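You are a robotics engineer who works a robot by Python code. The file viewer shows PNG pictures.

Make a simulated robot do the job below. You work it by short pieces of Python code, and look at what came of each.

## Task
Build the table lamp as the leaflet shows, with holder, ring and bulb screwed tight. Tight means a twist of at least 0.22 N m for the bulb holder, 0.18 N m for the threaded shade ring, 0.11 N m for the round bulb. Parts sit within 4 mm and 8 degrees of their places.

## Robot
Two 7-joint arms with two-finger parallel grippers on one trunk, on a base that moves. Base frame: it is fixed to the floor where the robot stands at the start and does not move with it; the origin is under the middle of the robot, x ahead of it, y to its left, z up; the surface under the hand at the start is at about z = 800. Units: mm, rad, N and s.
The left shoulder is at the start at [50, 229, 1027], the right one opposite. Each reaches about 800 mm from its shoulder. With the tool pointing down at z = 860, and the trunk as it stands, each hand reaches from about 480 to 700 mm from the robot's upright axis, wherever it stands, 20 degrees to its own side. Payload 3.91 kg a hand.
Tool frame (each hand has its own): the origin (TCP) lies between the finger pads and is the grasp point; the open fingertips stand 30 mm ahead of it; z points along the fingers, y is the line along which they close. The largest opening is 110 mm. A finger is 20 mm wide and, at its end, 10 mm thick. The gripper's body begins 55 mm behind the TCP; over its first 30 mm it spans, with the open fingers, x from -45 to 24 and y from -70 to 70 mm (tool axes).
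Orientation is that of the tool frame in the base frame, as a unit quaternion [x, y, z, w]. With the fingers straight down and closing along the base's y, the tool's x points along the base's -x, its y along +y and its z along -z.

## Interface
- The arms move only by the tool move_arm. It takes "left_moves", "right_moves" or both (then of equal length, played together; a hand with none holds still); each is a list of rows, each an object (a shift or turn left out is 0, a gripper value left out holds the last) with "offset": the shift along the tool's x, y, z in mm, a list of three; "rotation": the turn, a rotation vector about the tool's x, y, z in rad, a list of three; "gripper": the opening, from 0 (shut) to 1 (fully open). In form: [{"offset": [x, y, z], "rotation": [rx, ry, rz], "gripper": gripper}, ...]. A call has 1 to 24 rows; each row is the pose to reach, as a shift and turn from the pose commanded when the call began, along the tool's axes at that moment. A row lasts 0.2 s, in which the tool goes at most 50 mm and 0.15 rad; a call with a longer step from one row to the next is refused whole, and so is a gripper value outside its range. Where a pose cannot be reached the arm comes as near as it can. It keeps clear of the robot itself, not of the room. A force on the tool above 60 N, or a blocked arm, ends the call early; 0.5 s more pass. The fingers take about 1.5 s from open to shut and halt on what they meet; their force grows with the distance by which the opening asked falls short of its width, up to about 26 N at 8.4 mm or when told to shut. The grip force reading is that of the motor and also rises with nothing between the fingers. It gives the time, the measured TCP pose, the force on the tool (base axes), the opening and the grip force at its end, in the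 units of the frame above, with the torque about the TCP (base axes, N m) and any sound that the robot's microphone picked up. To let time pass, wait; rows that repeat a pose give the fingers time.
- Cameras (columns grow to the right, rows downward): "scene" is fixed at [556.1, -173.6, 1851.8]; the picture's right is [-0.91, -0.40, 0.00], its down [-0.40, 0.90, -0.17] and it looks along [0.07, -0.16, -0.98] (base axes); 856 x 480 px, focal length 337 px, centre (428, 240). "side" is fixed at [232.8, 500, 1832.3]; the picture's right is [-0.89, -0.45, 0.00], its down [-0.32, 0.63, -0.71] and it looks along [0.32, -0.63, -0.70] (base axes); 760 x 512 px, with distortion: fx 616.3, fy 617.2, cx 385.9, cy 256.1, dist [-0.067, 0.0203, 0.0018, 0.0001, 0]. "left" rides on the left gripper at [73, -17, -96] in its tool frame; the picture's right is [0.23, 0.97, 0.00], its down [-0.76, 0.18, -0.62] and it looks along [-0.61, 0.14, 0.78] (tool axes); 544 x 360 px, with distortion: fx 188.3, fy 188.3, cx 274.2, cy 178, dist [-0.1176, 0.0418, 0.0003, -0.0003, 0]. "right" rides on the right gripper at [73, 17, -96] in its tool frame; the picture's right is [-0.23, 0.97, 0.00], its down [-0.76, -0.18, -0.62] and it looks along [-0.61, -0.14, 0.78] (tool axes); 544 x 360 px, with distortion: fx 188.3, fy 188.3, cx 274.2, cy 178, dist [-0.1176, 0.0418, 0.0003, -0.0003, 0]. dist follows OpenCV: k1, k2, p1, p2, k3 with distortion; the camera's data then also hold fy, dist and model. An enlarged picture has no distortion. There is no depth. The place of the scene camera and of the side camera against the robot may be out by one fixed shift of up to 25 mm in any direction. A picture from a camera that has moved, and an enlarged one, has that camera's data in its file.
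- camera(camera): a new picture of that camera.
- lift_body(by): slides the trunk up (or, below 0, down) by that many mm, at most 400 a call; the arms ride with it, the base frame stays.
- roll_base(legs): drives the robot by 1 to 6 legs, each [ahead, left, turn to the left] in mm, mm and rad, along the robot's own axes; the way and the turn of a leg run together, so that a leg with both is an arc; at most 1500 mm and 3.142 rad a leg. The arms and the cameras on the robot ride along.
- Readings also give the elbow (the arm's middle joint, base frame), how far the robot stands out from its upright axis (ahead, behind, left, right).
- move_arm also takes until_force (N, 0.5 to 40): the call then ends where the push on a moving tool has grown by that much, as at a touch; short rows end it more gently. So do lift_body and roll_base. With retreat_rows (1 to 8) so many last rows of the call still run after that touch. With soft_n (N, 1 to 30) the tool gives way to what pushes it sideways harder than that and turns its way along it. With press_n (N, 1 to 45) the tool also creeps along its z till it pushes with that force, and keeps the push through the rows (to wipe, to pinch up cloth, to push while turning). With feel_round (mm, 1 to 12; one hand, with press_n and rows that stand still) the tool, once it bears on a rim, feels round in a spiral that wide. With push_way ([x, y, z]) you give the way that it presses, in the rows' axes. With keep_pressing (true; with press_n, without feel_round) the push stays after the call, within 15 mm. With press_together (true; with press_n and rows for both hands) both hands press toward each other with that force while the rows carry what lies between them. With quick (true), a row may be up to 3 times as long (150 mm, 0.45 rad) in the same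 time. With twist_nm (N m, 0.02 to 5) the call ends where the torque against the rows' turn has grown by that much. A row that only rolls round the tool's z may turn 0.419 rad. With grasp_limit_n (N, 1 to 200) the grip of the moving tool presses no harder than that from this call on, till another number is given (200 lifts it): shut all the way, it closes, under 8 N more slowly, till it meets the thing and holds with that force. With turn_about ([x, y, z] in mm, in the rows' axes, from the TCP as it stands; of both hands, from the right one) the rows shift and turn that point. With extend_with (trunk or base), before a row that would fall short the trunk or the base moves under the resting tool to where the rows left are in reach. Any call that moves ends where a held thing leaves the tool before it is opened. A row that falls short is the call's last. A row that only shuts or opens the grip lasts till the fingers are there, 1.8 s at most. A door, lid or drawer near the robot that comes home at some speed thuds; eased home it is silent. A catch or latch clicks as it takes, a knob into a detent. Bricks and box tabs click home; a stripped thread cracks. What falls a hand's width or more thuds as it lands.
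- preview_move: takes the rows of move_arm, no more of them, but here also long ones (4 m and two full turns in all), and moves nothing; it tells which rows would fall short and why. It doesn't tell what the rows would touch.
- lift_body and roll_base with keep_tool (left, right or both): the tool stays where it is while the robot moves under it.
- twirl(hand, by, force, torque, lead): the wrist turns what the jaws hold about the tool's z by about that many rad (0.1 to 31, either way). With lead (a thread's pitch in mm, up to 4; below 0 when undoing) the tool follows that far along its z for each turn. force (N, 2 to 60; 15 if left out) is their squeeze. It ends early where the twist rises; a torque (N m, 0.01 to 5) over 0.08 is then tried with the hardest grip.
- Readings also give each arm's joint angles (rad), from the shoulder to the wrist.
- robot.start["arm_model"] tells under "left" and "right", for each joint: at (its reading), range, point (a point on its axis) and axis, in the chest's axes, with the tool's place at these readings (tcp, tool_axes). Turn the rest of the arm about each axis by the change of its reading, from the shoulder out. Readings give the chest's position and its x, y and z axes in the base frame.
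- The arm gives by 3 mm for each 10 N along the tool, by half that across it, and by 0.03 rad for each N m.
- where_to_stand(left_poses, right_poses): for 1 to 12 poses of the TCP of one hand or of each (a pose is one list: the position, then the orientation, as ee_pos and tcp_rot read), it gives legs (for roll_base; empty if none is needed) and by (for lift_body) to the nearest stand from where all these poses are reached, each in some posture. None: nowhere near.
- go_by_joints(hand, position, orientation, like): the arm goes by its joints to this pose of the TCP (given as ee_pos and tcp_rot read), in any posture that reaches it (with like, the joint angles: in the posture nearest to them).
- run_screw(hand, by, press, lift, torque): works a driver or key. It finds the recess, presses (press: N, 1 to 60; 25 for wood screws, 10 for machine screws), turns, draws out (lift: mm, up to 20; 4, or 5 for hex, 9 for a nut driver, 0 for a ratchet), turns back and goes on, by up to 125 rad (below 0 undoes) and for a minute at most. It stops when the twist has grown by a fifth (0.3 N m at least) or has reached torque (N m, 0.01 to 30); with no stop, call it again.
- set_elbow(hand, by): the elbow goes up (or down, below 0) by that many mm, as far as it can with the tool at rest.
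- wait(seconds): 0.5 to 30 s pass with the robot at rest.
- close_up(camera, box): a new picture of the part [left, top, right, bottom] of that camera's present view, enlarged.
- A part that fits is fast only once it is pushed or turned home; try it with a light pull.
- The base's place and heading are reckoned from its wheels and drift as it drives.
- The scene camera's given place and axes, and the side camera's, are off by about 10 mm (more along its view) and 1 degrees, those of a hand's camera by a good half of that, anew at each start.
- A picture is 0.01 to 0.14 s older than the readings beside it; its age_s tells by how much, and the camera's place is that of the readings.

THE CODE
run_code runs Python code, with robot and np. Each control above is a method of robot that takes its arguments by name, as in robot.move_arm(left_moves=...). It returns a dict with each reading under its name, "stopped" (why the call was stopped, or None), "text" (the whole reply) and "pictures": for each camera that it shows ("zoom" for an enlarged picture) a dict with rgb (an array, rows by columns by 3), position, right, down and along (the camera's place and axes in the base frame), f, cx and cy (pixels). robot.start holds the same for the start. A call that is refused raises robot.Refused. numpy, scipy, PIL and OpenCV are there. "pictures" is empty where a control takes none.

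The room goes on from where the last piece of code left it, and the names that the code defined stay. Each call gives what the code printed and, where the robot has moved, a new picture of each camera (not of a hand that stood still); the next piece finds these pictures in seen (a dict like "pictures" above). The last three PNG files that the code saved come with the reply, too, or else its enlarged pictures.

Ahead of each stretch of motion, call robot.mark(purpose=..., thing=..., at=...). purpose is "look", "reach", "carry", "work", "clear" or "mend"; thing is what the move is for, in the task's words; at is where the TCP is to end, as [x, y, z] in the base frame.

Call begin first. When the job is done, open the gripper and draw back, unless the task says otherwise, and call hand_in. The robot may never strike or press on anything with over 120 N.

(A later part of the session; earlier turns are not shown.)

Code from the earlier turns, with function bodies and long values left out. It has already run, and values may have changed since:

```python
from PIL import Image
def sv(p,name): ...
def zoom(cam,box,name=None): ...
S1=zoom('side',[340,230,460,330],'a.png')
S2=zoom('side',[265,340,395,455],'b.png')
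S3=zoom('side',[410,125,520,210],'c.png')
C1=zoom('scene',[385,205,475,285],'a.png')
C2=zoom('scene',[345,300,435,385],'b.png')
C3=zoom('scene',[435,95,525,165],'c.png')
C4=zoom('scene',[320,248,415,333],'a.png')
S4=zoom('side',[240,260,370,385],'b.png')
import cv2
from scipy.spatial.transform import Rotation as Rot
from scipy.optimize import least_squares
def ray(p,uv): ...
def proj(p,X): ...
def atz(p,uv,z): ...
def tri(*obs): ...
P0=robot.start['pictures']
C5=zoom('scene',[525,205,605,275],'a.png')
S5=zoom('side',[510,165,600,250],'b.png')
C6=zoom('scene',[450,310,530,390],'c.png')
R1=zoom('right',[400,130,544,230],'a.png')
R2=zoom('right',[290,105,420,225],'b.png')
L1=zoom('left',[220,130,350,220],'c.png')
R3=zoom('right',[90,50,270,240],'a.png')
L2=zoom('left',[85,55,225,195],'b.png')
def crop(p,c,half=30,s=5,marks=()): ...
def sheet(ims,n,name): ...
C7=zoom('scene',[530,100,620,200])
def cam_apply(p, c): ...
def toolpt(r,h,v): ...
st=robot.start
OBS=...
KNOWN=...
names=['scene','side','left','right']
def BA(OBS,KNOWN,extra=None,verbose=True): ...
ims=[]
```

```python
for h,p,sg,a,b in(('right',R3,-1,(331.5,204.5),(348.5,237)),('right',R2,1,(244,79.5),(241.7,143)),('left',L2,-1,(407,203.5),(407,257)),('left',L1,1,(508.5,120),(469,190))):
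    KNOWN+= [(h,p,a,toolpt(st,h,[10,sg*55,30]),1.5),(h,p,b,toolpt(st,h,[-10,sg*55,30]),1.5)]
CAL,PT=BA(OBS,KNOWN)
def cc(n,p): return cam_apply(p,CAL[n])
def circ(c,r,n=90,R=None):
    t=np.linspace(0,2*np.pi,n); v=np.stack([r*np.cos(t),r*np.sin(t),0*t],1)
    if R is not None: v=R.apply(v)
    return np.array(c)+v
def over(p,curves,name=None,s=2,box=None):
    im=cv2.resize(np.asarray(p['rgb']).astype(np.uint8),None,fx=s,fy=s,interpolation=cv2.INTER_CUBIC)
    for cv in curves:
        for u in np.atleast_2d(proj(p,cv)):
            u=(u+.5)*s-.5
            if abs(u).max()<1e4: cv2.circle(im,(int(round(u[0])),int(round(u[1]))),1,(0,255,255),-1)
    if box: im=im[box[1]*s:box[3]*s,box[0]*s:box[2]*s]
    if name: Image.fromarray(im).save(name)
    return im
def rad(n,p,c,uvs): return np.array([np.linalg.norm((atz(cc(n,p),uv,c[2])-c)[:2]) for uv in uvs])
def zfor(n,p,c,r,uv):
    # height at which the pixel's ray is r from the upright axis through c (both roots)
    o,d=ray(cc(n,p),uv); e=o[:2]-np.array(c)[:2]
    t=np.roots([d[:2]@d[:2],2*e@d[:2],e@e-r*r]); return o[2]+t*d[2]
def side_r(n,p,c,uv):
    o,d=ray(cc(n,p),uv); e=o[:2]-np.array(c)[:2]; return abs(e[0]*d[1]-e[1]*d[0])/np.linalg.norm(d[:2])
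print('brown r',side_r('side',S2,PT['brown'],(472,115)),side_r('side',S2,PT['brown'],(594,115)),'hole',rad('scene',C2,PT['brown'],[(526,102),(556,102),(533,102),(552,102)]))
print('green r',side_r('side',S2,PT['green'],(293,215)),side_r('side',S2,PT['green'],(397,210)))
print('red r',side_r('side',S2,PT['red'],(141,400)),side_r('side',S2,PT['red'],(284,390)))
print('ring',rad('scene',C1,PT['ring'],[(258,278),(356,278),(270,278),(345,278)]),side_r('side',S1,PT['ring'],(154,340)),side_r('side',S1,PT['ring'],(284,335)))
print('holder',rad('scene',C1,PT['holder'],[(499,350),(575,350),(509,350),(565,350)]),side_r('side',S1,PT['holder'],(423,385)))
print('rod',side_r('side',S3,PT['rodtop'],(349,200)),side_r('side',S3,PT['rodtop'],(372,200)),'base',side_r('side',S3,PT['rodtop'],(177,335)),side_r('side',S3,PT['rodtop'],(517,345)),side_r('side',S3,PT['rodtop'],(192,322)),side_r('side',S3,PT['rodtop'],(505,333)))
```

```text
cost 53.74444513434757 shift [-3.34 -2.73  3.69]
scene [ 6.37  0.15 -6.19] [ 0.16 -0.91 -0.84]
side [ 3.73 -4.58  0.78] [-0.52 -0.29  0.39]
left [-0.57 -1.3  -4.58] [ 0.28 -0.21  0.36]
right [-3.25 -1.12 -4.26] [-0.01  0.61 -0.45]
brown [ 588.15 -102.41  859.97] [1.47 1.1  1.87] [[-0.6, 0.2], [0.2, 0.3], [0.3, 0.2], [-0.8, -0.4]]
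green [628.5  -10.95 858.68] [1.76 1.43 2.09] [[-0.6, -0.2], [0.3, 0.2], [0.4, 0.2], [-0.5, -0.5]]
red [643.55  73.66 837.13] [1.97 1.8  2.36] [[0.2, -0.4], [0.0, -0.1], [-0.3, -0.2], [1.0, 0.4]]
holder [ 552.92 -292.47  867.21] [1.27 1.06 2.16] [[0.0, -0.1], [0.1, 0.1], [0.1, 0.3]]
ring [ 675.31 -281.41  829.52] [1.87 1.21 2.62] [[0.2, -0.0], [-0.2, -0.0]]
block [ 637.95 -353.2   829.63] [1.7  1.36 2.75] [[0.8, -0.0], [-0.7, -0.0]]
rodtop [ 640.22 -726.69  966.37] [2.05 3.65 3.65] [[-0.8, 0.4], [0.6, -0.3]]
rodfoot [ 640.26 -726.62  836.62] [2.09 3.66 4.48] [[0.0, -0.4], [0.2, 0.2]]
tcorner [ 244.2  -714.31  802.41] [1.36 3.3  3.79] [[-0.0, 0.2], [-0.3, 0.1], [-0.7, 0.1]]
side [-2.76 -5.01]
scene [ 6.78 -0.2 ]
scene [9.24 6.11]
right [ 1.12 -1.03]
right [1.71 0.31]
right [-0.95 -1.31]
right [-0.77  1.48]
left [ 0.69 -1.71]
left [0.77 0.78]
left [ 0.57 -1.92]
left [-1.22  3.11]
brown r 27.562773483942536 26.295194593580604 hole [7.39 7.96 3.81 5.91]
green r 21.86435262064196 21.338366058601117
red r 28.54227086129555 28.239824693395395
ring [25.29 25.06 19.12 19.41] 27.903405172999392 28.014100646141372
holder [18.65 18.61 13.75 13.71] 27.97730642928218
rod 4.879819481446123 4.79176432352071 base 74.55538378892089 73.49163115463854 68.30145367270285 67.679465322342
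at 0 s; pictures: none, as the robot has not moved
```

```python
print('green bottom',zfor('side',S2,PT['green'],21,(350,308)))
print('red bottom',zfor('side',S2,PT['red'],27,(212,473)))
print('ring bottom',zfor('side',S1,PT['ring'],28,(220,386)))
print('holder flange',zfor('side',S1,PT['holder'],28,(485,436)),zfor('side',S1,PT['holder'],28,(485,442)),'barrel foot',zfor('side',S1,PT['holder'],19,(488,420)))
print('block bottom',zfor('side',S1,PT['block'],1.5,(369,259)))
print('base',zfor('side',S3,PT['rodtop'],68,(340,425)),zfor('side',S3,PT['rodtop'],74,(340,444)),zfor('side',S3,PT['rodtop'],74,(240,466)))
print('thread',zfor('side',S3,PT['rodtop'],5,(369,108)),zfor('side',S3,PT['rodtop'],5,(347,332)))
# shade
def fitcirc(obs,x0):
    def res(x):
        r=[]
        for n,p,uvs in obs:
            r+=list(rad(n,p,x[:3],uvs)-x[3])
        return r
    s=least_squares(res,x0); return s.x,np.abs(s.fun).max()
top,e=fitcirc([('scene',C4,[(228,235),(556,235),(392,67),(392,398),(275,120),(510,112),(278,355),(505,357)]),('side',S4,[(189,180),(524,160),(360,42),(355,295),(232,93),(480,75),(235,266),(478,250)])],[740,-125,930,85]);print('shade top',top,e)
hub,e=fitcirc([('scene',C4,[(375,237),(483,237),(429,183),(429,292)]),('side',S4,[(376,240),(326,272),(427,262)])],[740,-125,830,30]);print('hub',hub,e)
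print('hub inner',rad('scene',C4,hub[:3],[(391,237),(467,237),(429,199),(429,275)]))
bot,e=fitcirc([('scene',C4,[(626,240),(430,433),(545,82),(570,378)]),('side',S4,[(584,320),(375,484),(225,432),(520,432)])],[740,-125,815,105]);print('shade bot',bot,e)
a=over(cc('scene',C4),[circ(top[:3],top[3]),circ(hub[:3],hub[3]),circ(bot[:3],bot[3])],'a.png',1)
a=over(cc('side',S4),[circ(top[:3],top[3]),circ(hub[:3],hub[3]),circ(bot[:3],bot[3])],'b.png',1)
print('window corner',tri((cc('scene',C7),(360,152)),(cc('right',R3),(152,123))))
sc=cc('scene',P0['scene']);sd=cc('side',P0['side'])
for uv in [(583,183),(472,80),(256,261),(366,396)]: print('table',atz(sc,uv,802))
print('leaflet top R',tri((sc,(402,127)),(sd,(359,114))),'bottom R',tri((sc,(431,183)),(sd,(400,231))))
print('bulb',tri((cc('scene',C1),(434,104)),(cc('side',S1),(375,113)),(cc('left',L2),(195,301))))
print('vase',atz(sc,(742,208),600),atz(sc,(742,208),400),atz(sc,(680,215),0))
for z in(1400,1500,1600,1700): print('shelf',z,atz(sc,(550,0),z),atz(sc,(150,335),z))
for uv in[(687,375),(760,272),(680,410),(856,475)]: print('floor',atz(sc,uv,0))
```

```text
green bottom [747.17 814.5 ]
red bottom [719.5  812.95]
ring bottom [747.87 813.86]
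holder flange [766.61 834.64] [762.49 830.8 ] barrel foot [788.39 834.12]
block bottom [809.35 812.45]
base [725.17 836.45] [708.67 831.02] [702.34 803.89]
thread [947.46 954.31] [829.48 837.24]
shade top [ 738.92 -122.15  932.21   79.5 ] 2.0519977124163375
hub [ 738.91 -121.85  839.5    28.47] 0.682981193401897
hub inner [20.15 20.24 20.14 19.76]
shade bot [ 736.65 -121.8   817.03  101.44] 0.8060090684173247
window corner (array([  349.05, -1047.95,   517.28]), array([0.11, 0.11]))
table [ 262.   -723.38  802.  ]
table [ 739.7  -916.82  802.  ]
table [1108.37  -52.64  802.  ]
table [611.98 158.28 802.  ]
leaflet top R (array([ 797.84, -511.54, 1110.31]), array([11.82, 11.82])) bottom R (array([ 714.04, -520.58,  793.01]), array([0.1, 0.1]))
bulb (array([ 649.92, -384.05,  870.61]), array([1.01, 1.52, 2.47]))
vase [-374.62 -984.17  600.  ] [ -521.6  -1112.82   400.  ] [ -514.04 -1187.44     0.  ]
shelf 1400 [ 576.22 -675.1  1400.  ] [ 871.1    23.01 1400.  ]
shelf 1500 [ 570.44 -565.89 1500.  ] [ 800.92  -20.25 1500.  ]
shelf 1600 [ 564.67 -456.67 1600.  ] [ 730.74  -63.51 1600.  ]
shelf 1700 [ 558.89 -347.46 1700.  ] [ 660.56 -106.76 1700.  ]
floor [-802.85 -382.76    0.  ]
floor [-1001.04 -1059.91    -0.  ]
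floor [-821.11 -205.19    0.  ]
floor [-1684.82  -280.99     0.  ]
at 0 s; pictures: a.png, b.png
```

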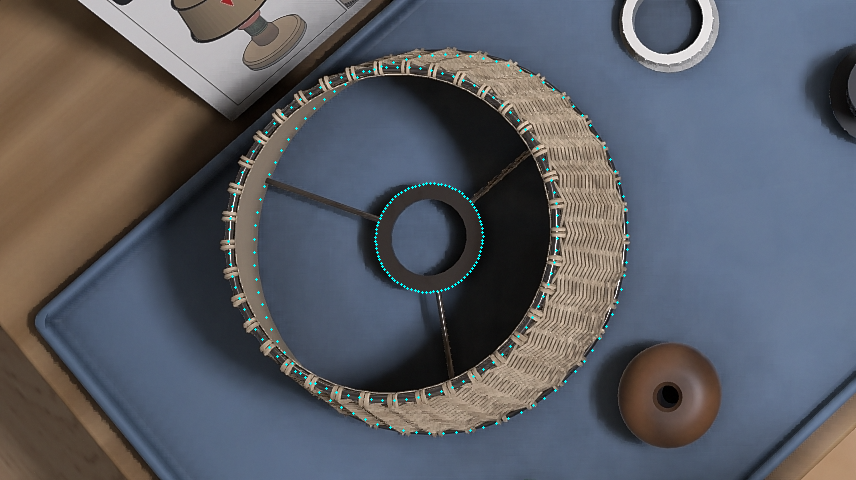

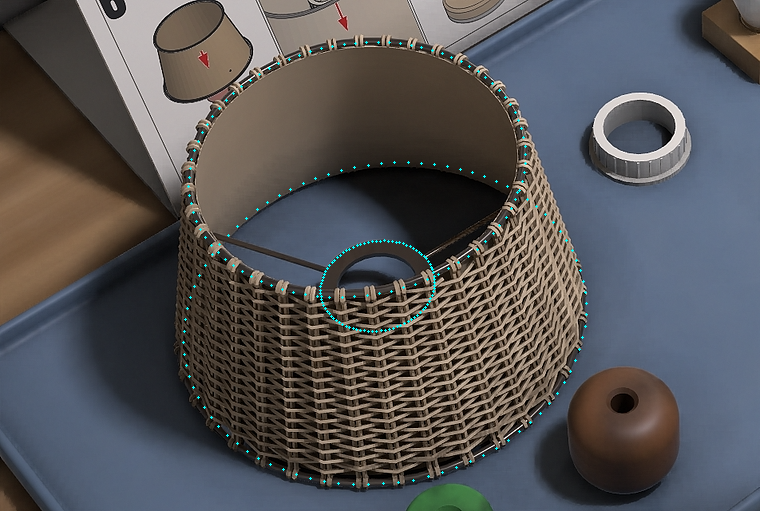

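```python
def tool(r,h,X): return Rot.from_quat(r[h+'_tcp_rot']).inv().apply(np.array(X)-r[h+'_ee_pos'])
def seg(a,b,n=20): return np.linspace(a,b,n)
def boxc(x0,x1,y0,y1,z0,z1):
    c=[]
    for z in(z0,z1):
        c+=[seg([x0,y0,z],[x1,y0,z]),seg([x0,y1,z],[x1,y1,z]),seg([x0,y0,z],[x0,y1,z]),seg([x1,y0,z],[x1,y1,z])]
    for x in(x0,x1):
        for y in(y0,y1): c.append(seg([x,y,z0],[x,y,z1],8))
    return np.vstack(c)
S6=zoom('side',[520,95,640,250]); C9=zoom('scene',[535,185,635,270])
cs=[toolpt(st,'right',boxc(-45,24,-70,70,-85,-55)),toolpt(st,'right',boxc(-10,10,55,65,0,30))]
over(cc('side',S6),cs,'a.png',2,(200,0,600,511)); over(cc('scene',C9),cs,'b.png',2,(150,0,750,480))
S7=zoom('side',[0,0,200,140],'c.png')
print('tray corner',tri((cc('scene',C1),(798,385)),(cc('right',R2),(213,52)),(cc('left',L2),(227,28))))
```

```text
tray corner (array([ 423.3 , -338.32,  814.15]), array([0.48, 2.16, 1.76]))
at 0 s; pictures: a.png, b.png, c.png
```

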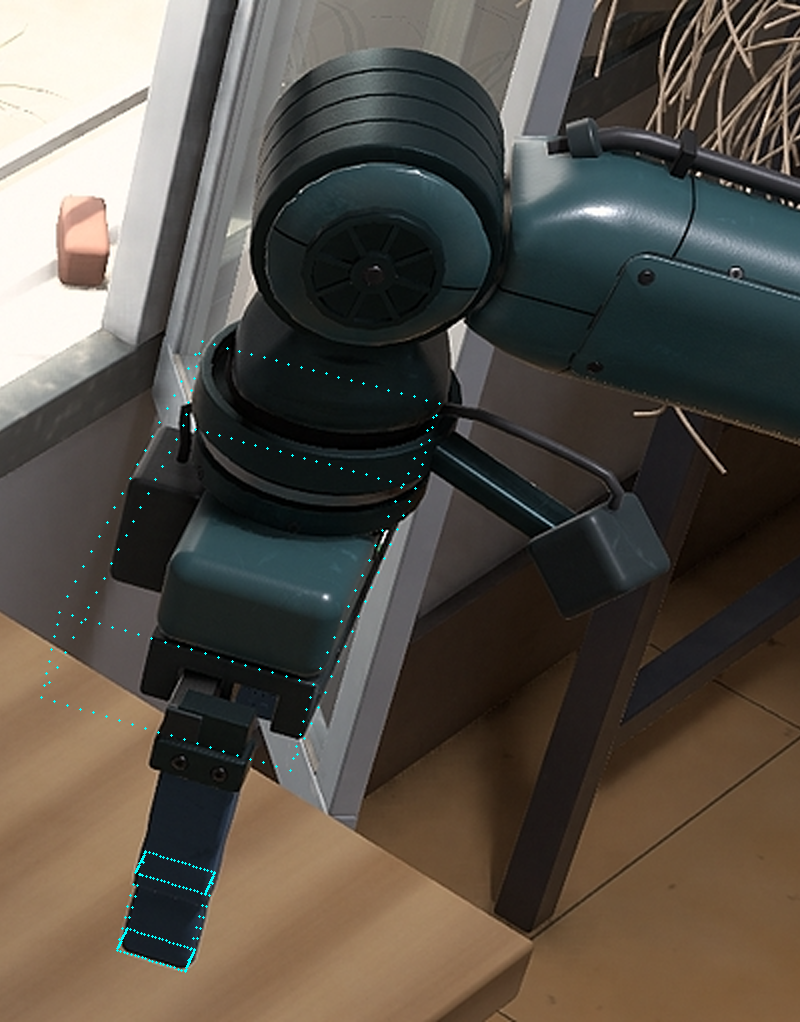

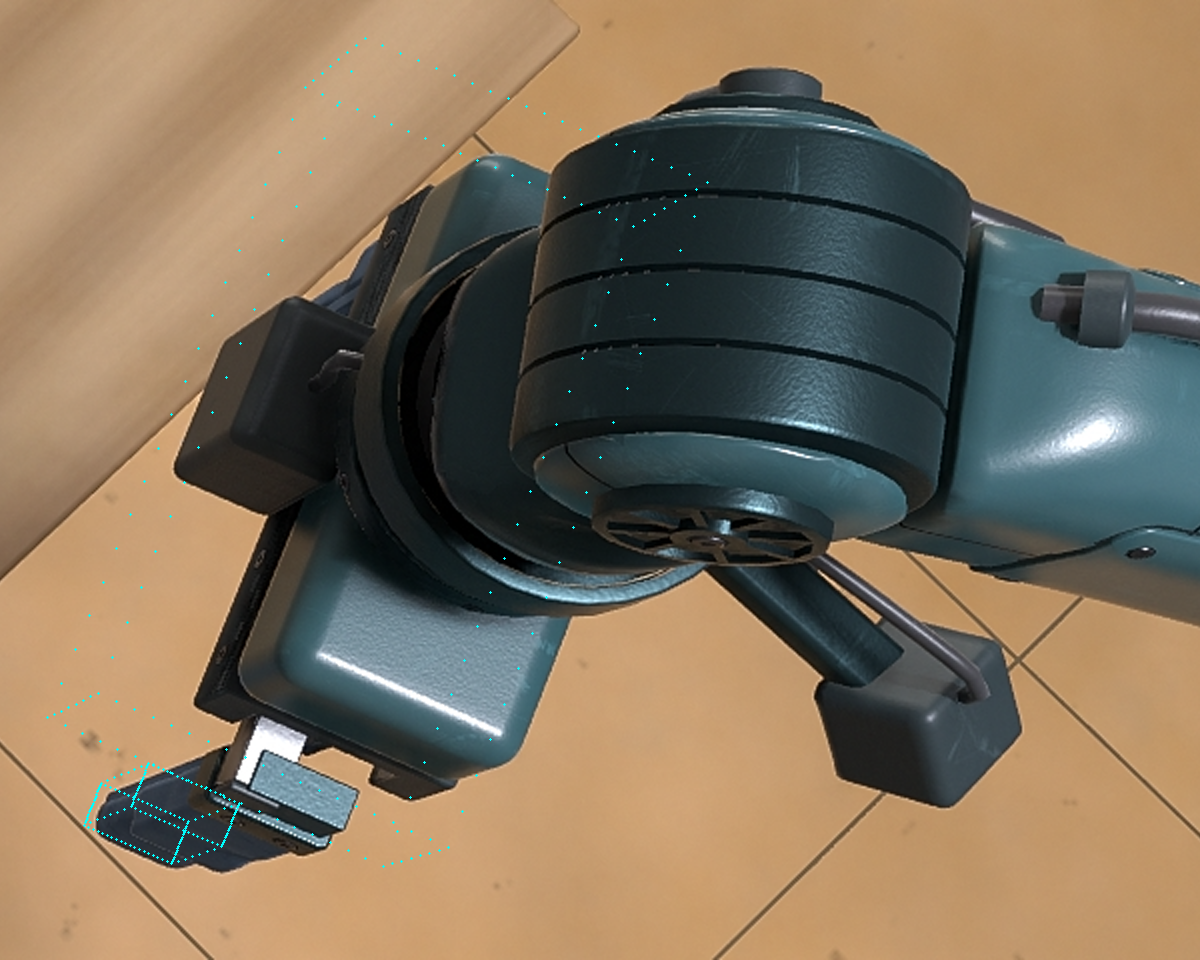

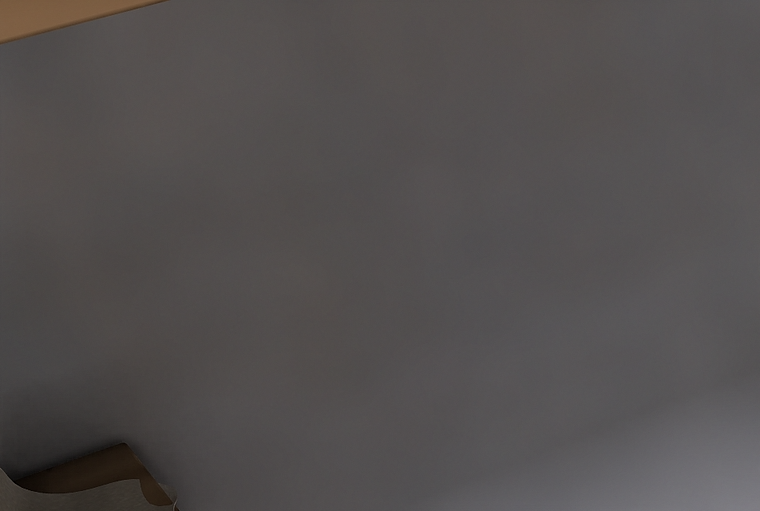

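```python
o,d1=ray(sc,(551,0));_,d2=ray(sc,(150,337));n=np.cross(d1,d2)
for uv in[(0,43),(168,0)]:
    o2,d=ray(cc('side',S7),uv); t=(o-o2)@n/(d@n); print('shelf edge',o2+t*d)
AM=st['arm_model']
def fk(h,q):
    m=AM[h];R=np.eye(3);t=np.zeros(3);pts=[]
    for i in range(7):
        p=np.array(m['point'][i]);a=np.array(m['axis'][i]);a=a/np.linalg.norm(a)
        pts.append(R@p+t)
        Ri=Rot.from_rotvec(a*(q[i]-m['at'][i])).as_matrix()
        t=R@(p-Ri@p)+t;R=R@Ri
    return R@np.array(m['tcp'])+t,R@np.array(m['tool_axes']).T,np.array(pts)
def down(yaw): return Rot.from_euler('z',yaw)*Rot.from_quat([0,1,0,0])
def ik(h,pos,R,stand,q0,w=0.5):
    # stand=(x,y,heading,chest z)
    Rb=Rot.from_euler('z',stand[2]); c=np.array([stand[0],stand[1],stand[3]])
    p=Rb.inv().apply(np.array(pos)-c); Rt=(Rb.inv()*R).as_matrix()
    lo,hi=np.array(AM[h]['range']).T
    def res(q):
        x,M,_=fk(h,q); return np.r_[x-p,300*Rot.from_matrix(M@Rt.T).as_rotvec(),w*(q-q0)]
    s=least_squares(res,np.clip(q0,lo+1e-3,hi-1e-3),bounds=(lo,hi))
    return s.x,np.linalg.norm(s.fun[:6]),Rb.apply(fk(h,s.x)[2])+c
print(fk('right',[0,0,0,0.035,0,0,0]))
q=[0,1,0,0]
poses=[[588,-102,860]+q,[628,-11,860]+q,[643,74,855]+q,[553,-292,870]+q,[675,-281,850]+q,[650,-384,880]+q,[660,-130,940]+q,[640,-727,890]+q,[640,-727,1170]+q]
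print(robot.where_to_stand(right_poses=poses)['text'])
print(robot.where_to_stand(right_poses=poses[-2:])['text'])
```

```text
shelf edge [ 821.9   153.82 1597.98]
shelf edge [ 804.85  112.8  1597.59]
(array([  67.27, -228.97, -800.32]), array([[-1.  ,  0.  ,  0.04],
       [ 0.  ,  1.  ,  0.  ],
       [-0.04,  0.  , -1.  ]]), array([[  50.  , -164.6 ,    0.  ],
       [  50.  , -229.  ,    0.  ],
       [  49.97, -229.01,  -93.02],
       [  70.03, -228.99, -309.95],
       [  53.43, -228.97, -406.52],
       [  60.6 , -228.96, -610.44],
       [  62.53, -228.96, -665.41]]))
legs: [[225.0, -150.0, 0.0], [0.0, 0.0, 0.262]]
by: 100.0
legs: [[150.0, -300.0, 0.0], [0.0, 0.0, 0.262]]
by: 100.0
at 0 s; pictures: scene, side
```

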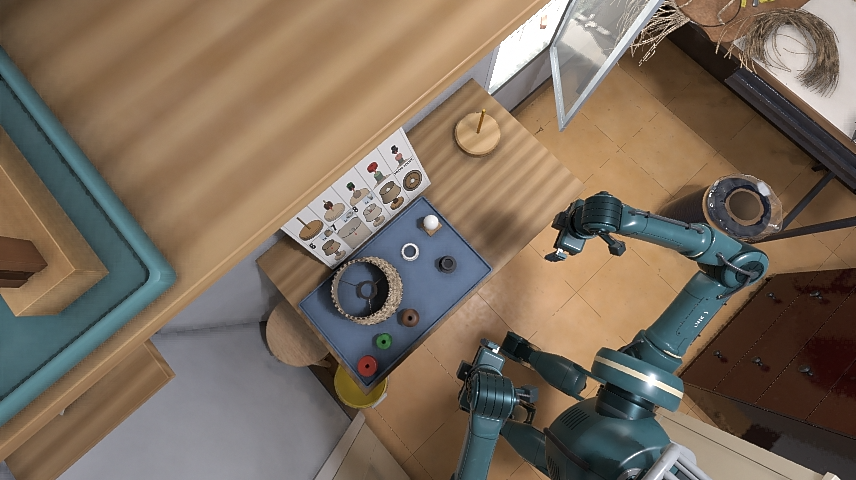

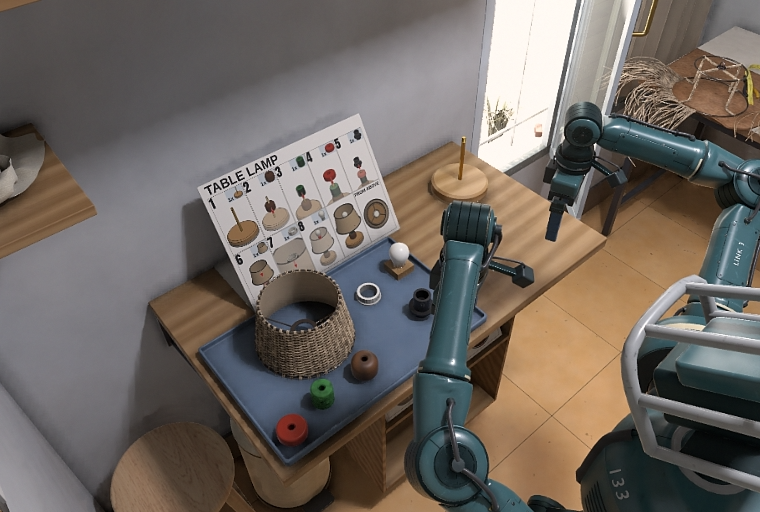

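```python
C10=zoom('scene',[450,310,730,480],'a.png')
S8=zoom('side',[330,290,760,512],'b.png')
rc=cc('right',P0['right']);lc=cc('left',P0['left'])
nu=np.array([0.921,-0.389]);nv=np.array([0.389,0.921])
def uv_(X): return np.array([X[:2]@nu,X[:2]@nv,X[2]])
print(uv_(atz(sd,(497,400),0)),uv_(atz(sd,(383,500),0)),uv_(atz(cc('right',R3),(404,60),0)),uv_(atz(cc('left',L2),(517,96),0)))
print(uv_(PT['tcorner']),uv_(np.array([612,158,802])),uv_(np.array([349,-1048,517])))
```

```text
[ 646.14 -463.09    0.  ] [633.54  57.06   0.  ] [ 625.94 -397.97    0.  ] [633.19  75.47   0.  ]
[ 502.77 -562.89  802.41] [502.19 383.59 802.  ] [ 729.1  -829.45  517.  ]
at 0 s; pictures: a.png, b.png
```

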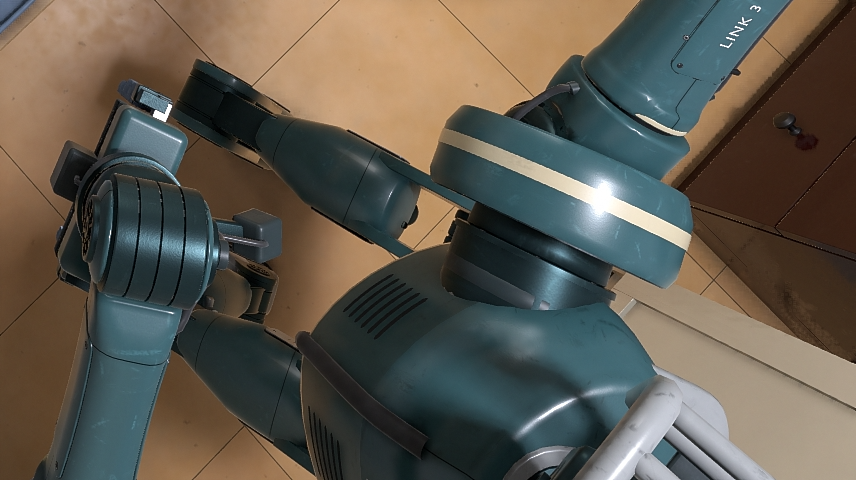

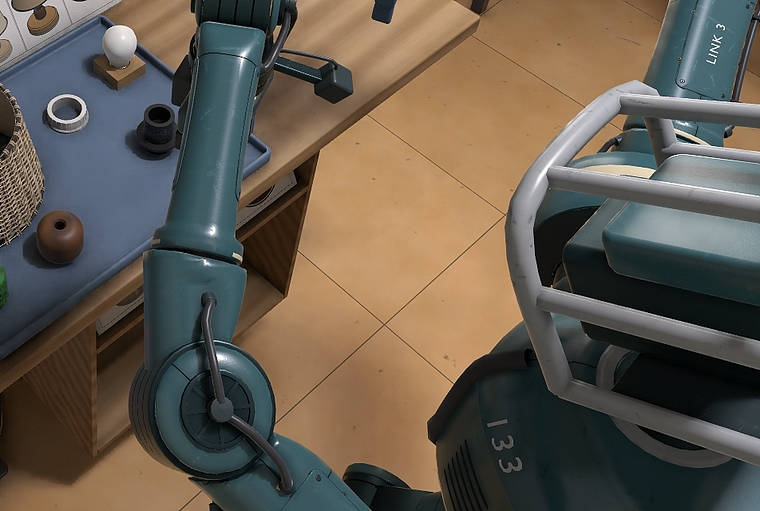

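```python
def path_ik(h,stand,q0,way):
    q=np.array(q0,float)
    Rb=Rot.from_euler('z',stand[2]); p=Rb.apply(fk(h,q)[0])+[stand[0],stand[1],stand[3]]; y=stand[2]
    lo,hi=np.array(AM[h]['range']).T
    for nm,P,Y in way:
        for t in np.linspace(0,1,7)[1:]:
            q,e,pts=ik(h,p+(np.array(P)-p)*t,down(y+(Y-y)*t),stand,q,w=3)
        p=np.array(P,float);y=Y
        print(nm,q,'err %.1f'%e,'margin %.2f'%np.min(np.minimum(q-lo,hi-q)),'elbow',pts[3].round())
way=[('brown',[588,-102,860],0),('rod',[640,-727,1020],0),('rodlow',[640,-727,880],0),('green',[628,-11,860],-.7),('red',[643,74,855],-.5),('rod',[640,-727,1020],-.5),('holder',[553,-292,870],0),('shade',[660,-130,940],0),('hi',[640,-727,1165],0),('ring',[675,-281,850],0),('bulb',[650,-384,880],0)]
for stand in[(188,-131,.21,1147),(190,-105,0.0,1147)]:
    print(stand);path_ik('right',stand,st['right_joint angles'],way)
path_ik('left',(188,-131,.21,1147),st['left_joint angles'],[('park',[380,260,1050],0.9)])
print(uv_(atz(sc,(360,412),0)),uv_(atz(sc,(410,478),0)))
```

```text
(188, -131, 0.21, 1147)
brown [-1.15  2.57  0.88  2.09  1.66 -0.89  1.58] err 83.6 margin 0.00 elbow [ 562. -445. 1244.]
rod [-0.67  1.52  0.95  1.2   1.43 -1.81 -0.21] err 0.0 margin 0.19 elbow [ 359. -646. 1140.]
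rodlow [-0.85  1.52  0.63  1.19  1.62 -1.36 -0.21] err 0.0 margin 0.30 elbow [ 357. -646. 1133.]
green [-1.15  2.57  0.95  2.01  1.73 -0.86  2.21] err 158.1 margin 0.00 elbow [ 562. -444. 1246.]
red [-1.15  2.57  0.99  2.    1.74 -0.81  2.  ] err 230.4 margin 0.00 elbow [ 562. -444. 1246.]
rod [-0.71  1.52  0.99  1.2   1.44 -1.81  0.29] err 0.0 margin 0.20 elbow [ 359. -646. 1141.]
holder [-1.15  2.18  0.74  2.3   1.43 -1.06  1.48] err 0.0 margin 0.00 elbow [ 510. -549. 1210.]
shade [-1.15  2.57  1.03  1.85  1.84 -1.13  1.34] err 41.5 margin 0.00 elbow [ 562. -443. 1247.]
hi [-0.24  1.84  0.57  0.94  1.6  -1.98 -0.3 ] err 0.1 margin 0.02 elbow [ 384. -626. 1234.]
ring [-1.15  2.47  0.62  1.8   1.8  -0.85  1.09] err 0.0 margin 0.00 elbow [ 553. -476. 1234.]
bulb [-0.9   2.13  0.44  1.95  1.72 -0.96  0.9 ] err 0.0 margin 0.25 elbow [ 481. -567. 1239.]
(190, -105, 0.0, 1147)
brown [-1.15  2.57  0.94  2.12  1.67 -0.88  1.41] err 127.2 margin 0.00 elbow [ 490. -489. 1245.]
rod [-0.97  1.99  0.8   0.92  1.88 -1.54 -0.33] err 0.1 margin 0.18 elbow [ 362. -612. 1213.]
rodlow [-1.15  2.13  0.3   0.91  2.39 -1.08 -0.46] err 0.2 margin 0.00 elbow [ 403. -593. 1199.]
green [-1.15  2.57  1.    2.08  1.71 -0.83  2.08] err 206.4 margin 0.00 elbow [ 490. -489. 1247.]
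red [-1.15  2.57  1.04  2.08  1.71 -0.78  1.9 ] err 279.5 margin 0.00 elbow [ 490. -488. 1247.]
rod [-1.    1.98  0.85  0.92  1.85 -1.55  0.17] err 0.1 margin 0.15 elbow [ 362. -613. 1209.]
holder [-1.15  2.44  0.75  2.14  1.57 -0.95  1.31] err 0.0 margin 0.00 elbow [ 471. -523. 1234.]
shade [-1.15  2.57  1.08  1.9   1.82 -1.08  1.2 ] err 97.3 margin 0.00 elbow [ 490. -488. 1248.]
hi [-0.91  2.18  1.03  0.55  1.74 -1.89 -0.48] err 0.2 margin 0.12 elbow [ 398. -578. 1257.]
ring [-1.15  2.57  0.69  1.77  1.86 -0.85  0.93] err 40.1 margin 0.00 elbow [ 490. -492. 1242.]
bulb [-1.07  2.41  0.59  1.76  1.89 -0.92  0.73] err 0.0 margin 0.08 elbow [ 457. -532. 1248.]
park [ 1.64  1.6  -1.25  2.38 -1.28  1.84 -1.63] err 0.0 margin 0.13 elbow [ 133.  409. 1154.]
[409.08 708.36   0.  ] [  9.15 720.8    0.  ]
at 0 s; pictures: none, as the robot has not moved
```

```python
qg=[1.9,1.0,-1.5,1.5,1.6,-1.5,0.3]
for stand in[(188,-131,.21,1147),(215,-115,0.0,1147),(250,-115,-0.1,1177),(215,-125,0.1,1177)]:
    print(stand,np.array(stand[:2])@nu);path_ik('right',stand,qg,way)
```

```text
(188, -131, 0.21, 1147) 224.107
brown [ 1.48  0.44 -1.77  1.84  1.42 -1.36  1.64] err 0.0 margin 0.65 elbow [ 589. -395. 1115.]
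rod [ 1.79  1.61 -1.56  1.2   1.48 -1.78 -0.21] err 0.0 margin 0.23 elbow [ 357. -647. 1149.]
rodlow [ 1.57  1.6  -1.84  1.19  1.67 -1.32 -0.21] err 0.0 margin 0.68 elbow [ 359. -646. 1142.]
green [ 1.45  0.14 -1.72  1.42  1.47 -1.39  2.21] err 0.0 margin 0.54 elbow [ 590. -304. 1105.]
red [ 1.41 -0.18 -1.7   0.95  1.5  -1.4   1.86] err 0.0 margin 0.23 elbow [ 560. -210. 1098.]
rod [ 1.75  1.61 -1.52  1.2   1.48 -1.78  0.29] err 0.1 margin 0.23 elbow [ 357. -647. 1149.]
holder [ 1.46  1.12 -1.8   2.3   1.32 -1.36  1.41] err 0.0 margin 0.22 elbow [ 488. -578. 1126.]
shade [ 1.59  0.52 -1.64  1.7   1.57 -1.51  1.39] err 0.0 margin 0.50 elbow [ 586. -421. 1149.]
hi [ 2.89  1.3  -2.55  0.94  1.59 -1.99 -0.3 ] err 0.1 margin 0.01 elbow [ 384. -626. 1233.]
ring [ 1.92  0.74 -2.42  1.8   1.72 -0.94  1.11] err 0.0 margin 0.15 elbow [ 550. -491. 1215.]
bulb [ 2.14  1.09 -2.55  1.95  1.65 -1.06  0.92] err 0.0 margin 0.02 elbow [ 475. -580. 1215.]
(215, -115, 0.0, 1147) 242.75000000000003
brown [ 1.47  0.23 -1.78  1.78  1.43 -1.37  1.58] err 0.0 margin 0.63 elbow [ 569. -395. 1113.]
rod [ 1.81  1.33 -1.67  1.11  1.56 -1.71 -0.23] err 0.1 margin 0.29 elbow [ 355. -641. 1167.]
rodlow [ 1.52  1.32 -1.79  1.1   1.68 -1.33 -0.24] err 0.0 margin 0.67 elbow [ 361. -639. 1138.]
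green [ 1.42 -0.07 -1.7   1.35  1.45 -1.42  2.14] err 0.0 margin 0.33 elbow [ 569. -302. 1097.]
red [ 1.34 -0.4  -1.63  0.85  1.39 -1.46  1.77] err 0.4 margin 0.00 elbow [ 535. -204. 1083.]
rod [ 1.65  1.33 -1.45  1.11  1.5  -1.75  0.27] err 0.1 margin 0.25 elbow [ 357. -640. 1156.]
holder [ 1.35  0.91 -1.65  2.23  1.31 -1.46  1.34] err 0.0 margin 0.29 elbow [ 465. -577. 1100.]
shade [ 1.49  0.3  -1.53  1.62  1.5  -1.59  1.32] err 0.0 margin 0.41 elbow [ 566. -416. 1124.]
hi [ 2.18  1.13 -1.76  0.82  1.5  -2.01 -0.35] err 0.1 margin 0.00 elbow [ 390. -616. 1229.]
ring [ 1.56  0.66 -1.9   1.72  1.51 -1.24  1.07] err 0.0 margin 0.66 elbow [ 521. -520. 1139.]
bulb [ 1.65  0.99 -1.92  1.87  1.53 -1.29  0.88] err 0.0 margin 0.64 elbow [ 451. -593. 1155.]
(250, -115, -0.1, 1177) 274.985
brown [ 1.41  0.11 -1.82  1.77  1.35 -1.35  1.61] err 0.0 margin 0.51 elbow [ 579. -394. 1121.]
rod [ 1.77  1.29 -1.73  1.2   1.61 -1.62 -0.2 ] err 0.0 margin 0.39 elbow [ 350. -649. 1194.]
rodlow [ 1.48  1.24 -1.82  1.14  1.69 -1.25 -0.22] err 0.0 margin 0.74 elbow [ 365. -645. 1161.]
green [ 1.33 -0.18 -1.72  1.34  1.36 -1.41  2.16] err 0.0 margin 0.22 elbow [ 575. -302. 1101.]
red [ 1.18 -0.4  -1.57  1.02  1.18 -1.48  1.83] err 20.2 margin 0.00 elbow [ 546. -235. 1071.]
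rod [ 1.45  1.29 -1.29  1.2   1.48 -1.71  0.3 ] err 0.1 margin 0.30 elbow [ 352. -649. 1170.]
holder [ 1.13  0.81 -1.54  2.23  1.16 -1.53  1.32] err 0.0 margin 0.29 elbow [ 462. -578. 1081.]
shade [ 1.32  0.19 -1.44  1.65  1.33 -1.68  1.33] err 0.0 margin 0.33 elbow [ 571. -416. 1103.]
hi [ 1.94  1.15 -1.48  1.    1.46 -2.01 -0.27] err 0.1 margin 0.00 elbow [ 382. -635. 1230.]
ring [ 1.34  0.59 -1.7   1.73  1.33 -1.34  1.08] err 0.0 margin 0.66 elbow [ 521. -529. 1112.]
bulb [ 1.39  0.92 -1.69  1.89  1.38 -1.35  0.9 ] err 0.0 margin 0.62 elbow [ 453. -601. 1138.]
(215, -125, 0.1, 1177) 246.64000000000001
brown [ 1.41  0.31 -1.81  1.81  1.35 -1.33  1.65] err 0.0 margin 0.67 elbow [ 590. -393. 1124.]
rod [ 1.76  1.53 -1.66  1.25  1.55 -1.67 -0.19] err 0.0 margin 0.34 elbow [ 350. -652. 1181.]
rodlow [ 1.49  1.47 -1.86  1.18  1.71 -1.23 -0.21] err 0.0 margin 0.71 elbow [ 367. -648. 1167.]
green [ 1.36  0.02 -1.72  1.38  1.39 -1.38  2.2 ] err 0.0 margin 0.42 elbow [ 587. -303. 1110.]
red [ 1.33 -0.31 -1.71  0.9   1.43 -1.38  1.83] err 0.0 margin 0.09 elbow [ 555. -207. 1105.]
rod [ 1.67  1.53 -1.57  1.25  1.54 -1.67  0.31] err 0.0 margin 0.34 elbow [ 350. -652. 1180.]
holder [ 1.36  0.99 -1.8   2.26  1.22 -1.34  1.43] err 0.0 margin 0.25 elbow [ 493. -577. 1134.]
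shade [ 1.5   0.4  -1.63  1.69  1.49 -1.5   1.4 ] err 0.0 margin 0.51 elbow [ 589. -421. 1154.]
hi [ 2.34  1.36 -1.91  1.05  1.49 -2.01 -0.25] err 0.2 margin 0.00 elbow [ 381. -639. 1230.]
ring [ 1.62  0.73 -2.09  1.77  1.51 -1.09  1.15] err 0.0 margin 0.48 elbow [ 549. -516. 1179.]
bulb [ 1.74  1.08 -2.14  1.93  1.49 -1.15  0.95] err 0.0 margin 0.43 elbow [ 475. -595. 1193.]
at 0 s; pictures: none, as the robot has not moved
```

```python
th=0.172;D=np.array([212-0.9,-124-2.3])
a=Rot.from_euler('z',-th/2+0.002).apply([*D,0])[:2]/np.sinc(th/2/np.pi)
robot.mark(purpose='reach',thing='brown bead',at=[588,-102,862])
r=robot.roll_base(legs=[[float(a[0]),float(a[1]),th]]);print(r['text']);rA=r
RA=robot.camera(camera='right')['pictures']['right']
print(proj(cc('right',RA),[PT['rodtop'],PT['rodfoot'],PT['holder'],PT['ring']]))
```

```text
time_s: 2.1
left_ee_pos: [622.9, -128.1, 1106.9]
left_tcp_rot: [-0.086, 0.996, 0.001, 0.0]
left_force: [0.0, 0.0, -0.7]
left_wrist_torque: [-0.01, 0.0, 0.03]
left_finger_gap: 110.1
left_finger_force: 0.1
left_joint angles: [2.009, -0.106, -1.234, 1.079, -1.288, 2.011, -1.819]
left_elbow: [496.6, 110.1, 1163.6]
right_ee_pos: [616.3, -499.8, 1070.8]
right_tcp_rot: [-0.085, 0.996, -0.001, 0.0]
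right_force: [0.3, -0.2, 0.1]
right_wrist_torque: [-0.01, 0.01, 0.01]
right_finger_gap: 110.3
right_finger_force: 0.0
right_joint angles: [0.127, 2.122, 0.164, 1.716, 2.168, -1.758, 0.213]
right_elbow: [335.4, -597.0, 1194.4]
trunk travel left (down, up): [-247.0, 256.0]
robot x, y, heading: [206.5, -119.4, 0.17]
stands out: [454.0, 295.0, 295.0, 559.0]
chest position: [206.4, -120.0, 1026.0]
chest axes: [[0.9853, 0.1709, -0.0001], [-0.1709, 0.9853, 0.0001], [0.0001, -0.0001, 1.0]]
[[104.07 148.58]
 [153.94 113.33]
 [424.66  45.15]
 [390.73 119.73]]
at 2 s; pictures: scene, right, left, side
```

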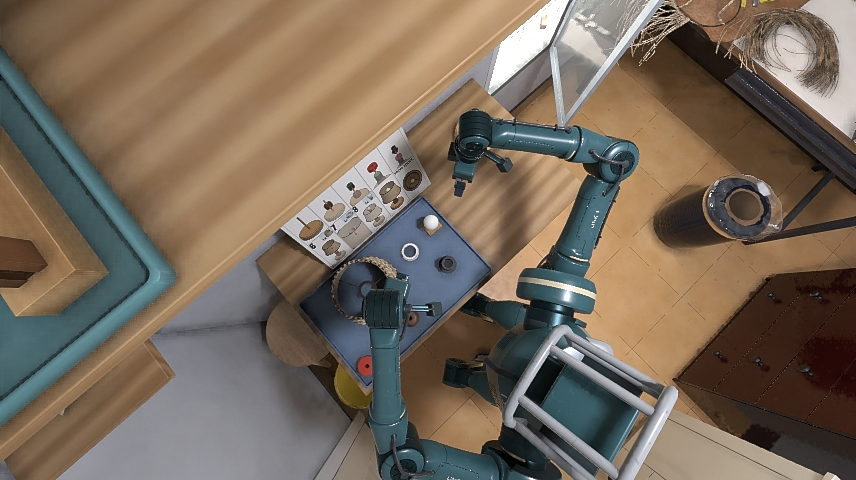

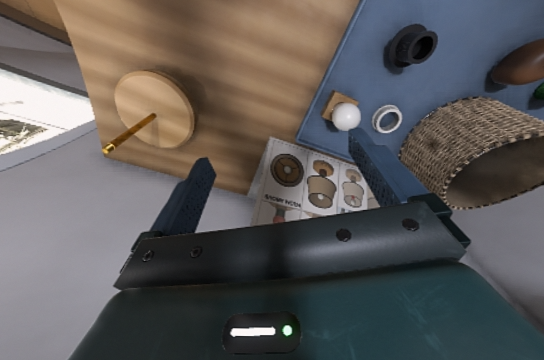

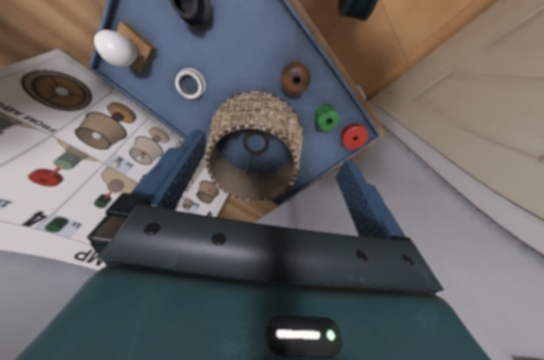

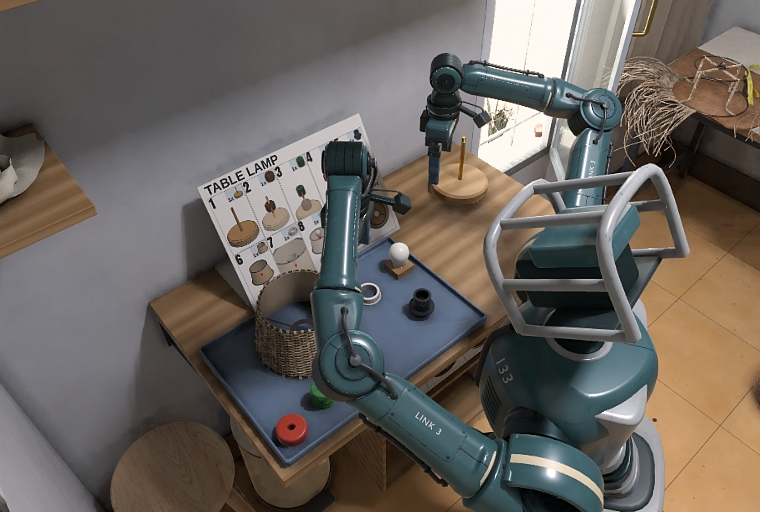

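```python
def zat(cam,X,half=None,name=None):
    p=robot.camera(camera=cam)['pictures'][cam]; H,W=p['rgb'].shape[:2]
    u=proj(cc(cam,p),X); hw=half or W/12; hh=hw*H/W
    cx=np.clip(u[0],hw,W-hw);cy=np.clip(u[1],hh,H-hh)
    return zoom(cam,[int(round(cx-hw)),int(round(cy-hh)),int(round(cx+hw)),int(round(cy+hh))],name)
R4=zoom('right',[85,100,175,160],'a.png')
R5=zoom('right',[320,20,450,140],'b.png')
L3=zoom('left',[235,55,375,160],'c.png')
L4=zoom('left',[90,10,220,105])
S9=zat('side',toolpt(rA,'right',[0,55,30]));C11=zat('scene',toolpt(rA,'right',[0,55,30]))
```

```text
at 2 s; pictures: a.png, b.png, c.png
```

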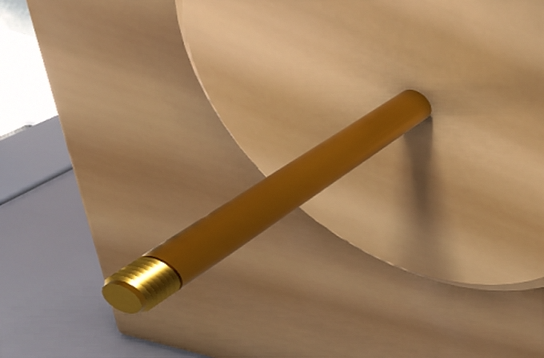

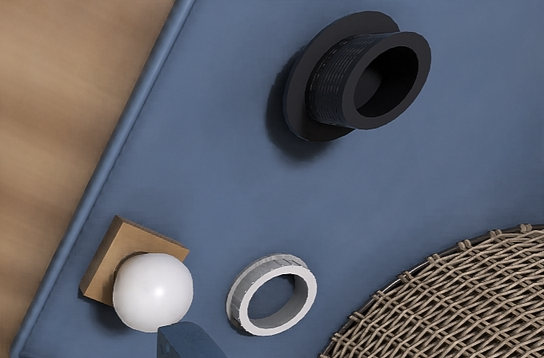

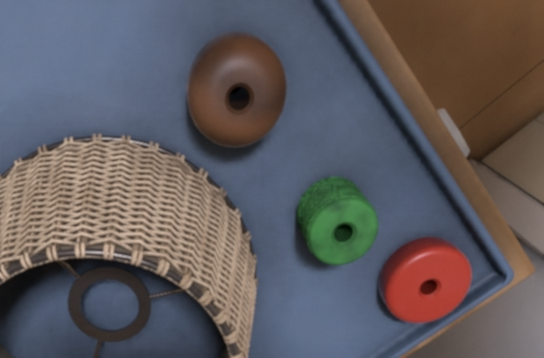

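```python
sheet([crop(R4,(121.5,297),35,4),crop(R4,(415,105),35,4),crop(R5,(387,81),70,2),crop(R5,(278,300),70,2),
crop(L3,(239,97),35,4),crop(L3,(344,233),35,4),crop(L3,(430,287),35,4),crop(L3,(110,304),70,2)],4,'a.png')
cs=[toolpt(rA,'right',boxc(-10,10,55,65,0,30))]
over(cc('side',S9),cs,'b.png',2,(280,100,480,320));over(cc('scene',C11),cs,'c.png',2,(330,130,530,330));
```

```text
at 2 s; pictures: a.png, b.png, c.png
```

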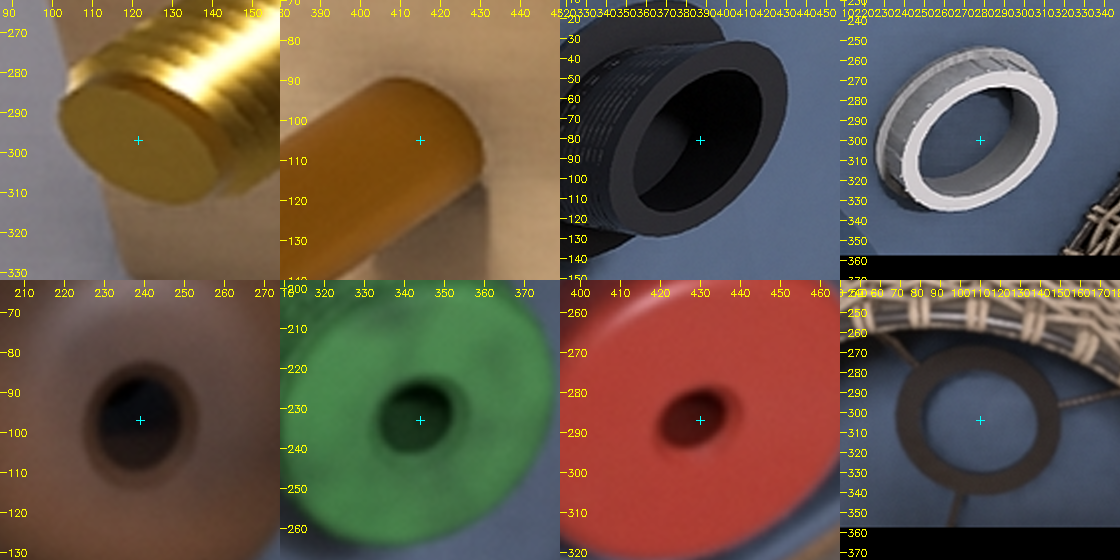

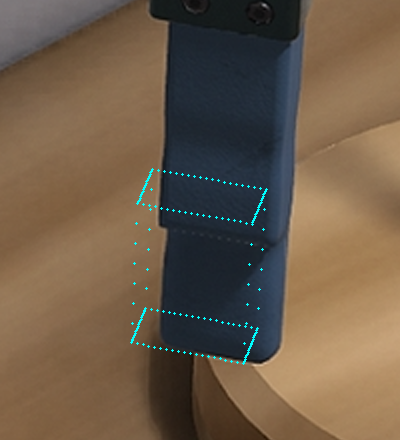

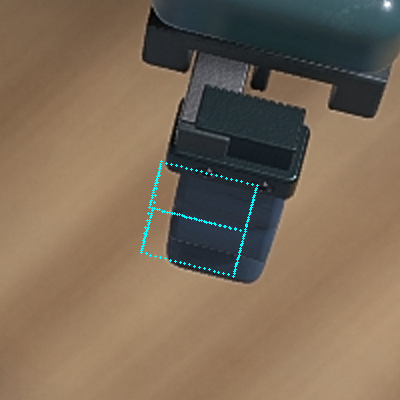

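```python
OLD={id(p) for p in (R1,R2,R3,L1,L2)}
KN0=[k for k in KNOWN if k[0] in('scene','side')]; KNH=[k for k in KNOWN if k[0] in('left','right')]
KN1=[('side',S9,(280+216/2,100+358/2),toolpt(rA,'right',[0,63,30]),3),('scene',C11,(330+212/2,130+276/2),toolpt(rA,'right',[0,63,30]),3)]
OBS['rodtop'].append(('right',R4,(121.7,298)));OBS['rodfoot'].append(('right',R4,(413.5,105.5)))
OBS['holder'].append(('right',R5,(386.3,81)));OBS['ring'].append(('right',R5,(277.3,300.3)))
OBS['brown'].append(('left',L3,(239,98)));OBS['green'].append(('left',L3,(344.3,233)));OBS['red'].append(('left',L3,(429.7,287)))
OBS['hub']=[('scene',C4,(429,237.3)),('left',L3,(109.3,304.3))]
def BA2(verbose=True):
    keys=list(OBS)
    X0=np.array([tri(*[(p,uv) for _,p,uv in OBS[k]])[0] for k in keys])
    c0=np.array([206.,-120,0])
    def toold(X,d): return Rot.from_euler('z',d[2]).apply(X-c0)+c0+[d[0],d[1],0]
    def tonew(X,d): return Rot.from_euler('z',-d[2]).apply(X-c0-[d[0],d[1],0])+c0
    def unpack(x): return {n:x[6*i:6*i+6] for i,n in enumerate(names)},x[24:27],x[27:30],dict(zip(keys,x[30:].reshape(-1,3)))
    def e1(c,d,n,p,uv,X): return proj(cam_apply(p,c[n]),toold(X,d) if id(p) in OLD else X)-uv
    def res(x):
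        c,sh,d,X=unpack(x);r=[]
        for k in keys:
            for n,p,uv in OBS[k]:
                s=0.8 if n in('scene','side') else np.hypot(0.8+p['f']*0.0005,0.5*p['f']/np.linalg.norm(X0[keys.index(k)]-p['position']))
                r+=list(e1(c,d,n,p,uv,X[k])/s)
        for n,p,uv,Xk,s in KNH+KN1: r+=list((proj(cam_apply(p,c[n]),Xk)-uv)/s)
        for n,p,uv,Xk,s in KN0: r+=list((proj(cam_apply(p,c[n]),tonew(Xk,d))-uv)/s/1.5)
        for n in names:
            if n in('scene','side'):
                r+=list((cam_apply(P0[n],c[n])['position']-P0[n]['position']-sh)/9)+list(c[n][3:]/0.014)
            else: r+=list(c[n][:3]/3.5)+list(c[n][3:]/0.007)
        r+=list(sh/13)+list(d/[5,5,.01])+list((X['rodtop']-X['rodfoot'])[:2]/0.3)
        return np.array(r)
    s=least_squares(res,np.r_[np.zeros(30),X0.ravel()],x_scale='jac')
    c,sh,d,X=unpack(s.x); SX=unpack(np.sqrt(np.diag(np.linalg.inv(s.jac.T@s.jac))))[3]
    if verbose:
        print('cost',2*s.cost,'drift',d[:2],np.degrees(d[2]))
        for n in names: print(n,c[n][:3],np.degrees(c[n][3:]))
        for k in keys: print(k,X[k],SX[k],[np.round(e1(c,d,n,p,uv,X[k]),1).tolist() for n,p,uv in OBS[k]])
        print([np.round(proj(cam_apply(p,c[n]),Xk)-uv,1).tolist() for n,p,uv,Xk,_ in KNH+KN1])
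    return c,X
CAL,PT=BA2()
```

```text
cost 54.98069781470341 drift [-1.28 -1.05] -0.020699781557146534
scene [  1.49  -1.34 -13.52] [ 0.21 -0.91 -0.73]
side [ -0.97  -5.44 -10.37] [-0.54 -0.29  0.51]
left [-0.73 -1.92 -4.54] [ 0.04 -0.15  0.3 ]
right [-2.41 -1.59 -3.99] [-0.17  0.33 -0.38]
brown [ 593.73 -100.41  856.58] [0.83 1.05 1.65] [[-0.4, 0.5], [0.1, -0.0], [0.0, 0.1], [-0.2, 0.1], [-1.3, -0.9]]
green [634.78  -8.07 855.  ] [1.02 1.37 1.82] [[-0.6, -0.1], [0.3, 0.2], [0.7, 0.1], [-0.7, -0.3], [-0.5, -0.5]]
red [650.35  77.49 832.74] [1.2  1.71 2.05] [[0.0, -0.5], [-0.0, 0.1], [0.2, -0.6], [0.2, 0.4], [0.7, 0.4]]
holder [ 557.7  -292.53  863.84] [0.64 0.74 1.33] [[0.3, 0.2], [0.1, -0.1], [0.6, 0.2], [-0.1, 0.6]]
ring [ 681.66 -281.76  825.28] [0.87 0.79 1.55] [[0.4, -0.0], [0.0, 0.2], [0.1, 1.4]]
block [ 643.79 -354.27  825.47] [0.85 0.89 1.79] [[0.9, -0.0], [-0.7, -0.0]]
rodtop [ 645.42 -732.45  963.3 ] [1.26 2.14 1.92] [[-0.7, 0.3], [0.4, -0.0], [-0.3, 1.2]]
rodfoot [ 645.55 -732.36  832.17] [1.32 2.15 2.52] [[0.0, -0.5], [0.4, 0.0], [1.2, -1.4]]
tcorner [ 244.77 -719.14  797.04] [1.51 2.51 2.67] [[-0.3, 0.3], [-0.3, 0.1], [-1.7, 0.1]]
hub [ 747.13 -120.2   830.76] [1.49 1.18 4.14] [[0.0, -0.0], [0.1, 0.0]]
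[[0.8, -0.8], [1.5, 0.5], [-0.9, -1.8], [-0.5, 1.2], [0.6, -1.9], [0.7, 0.5], [0.8, -1.7], [-1.3, 3.1], [-2.5, -2.8], [-1.9, -3.3]]
at 2 s; pictures: none, as the robot has not moved
```

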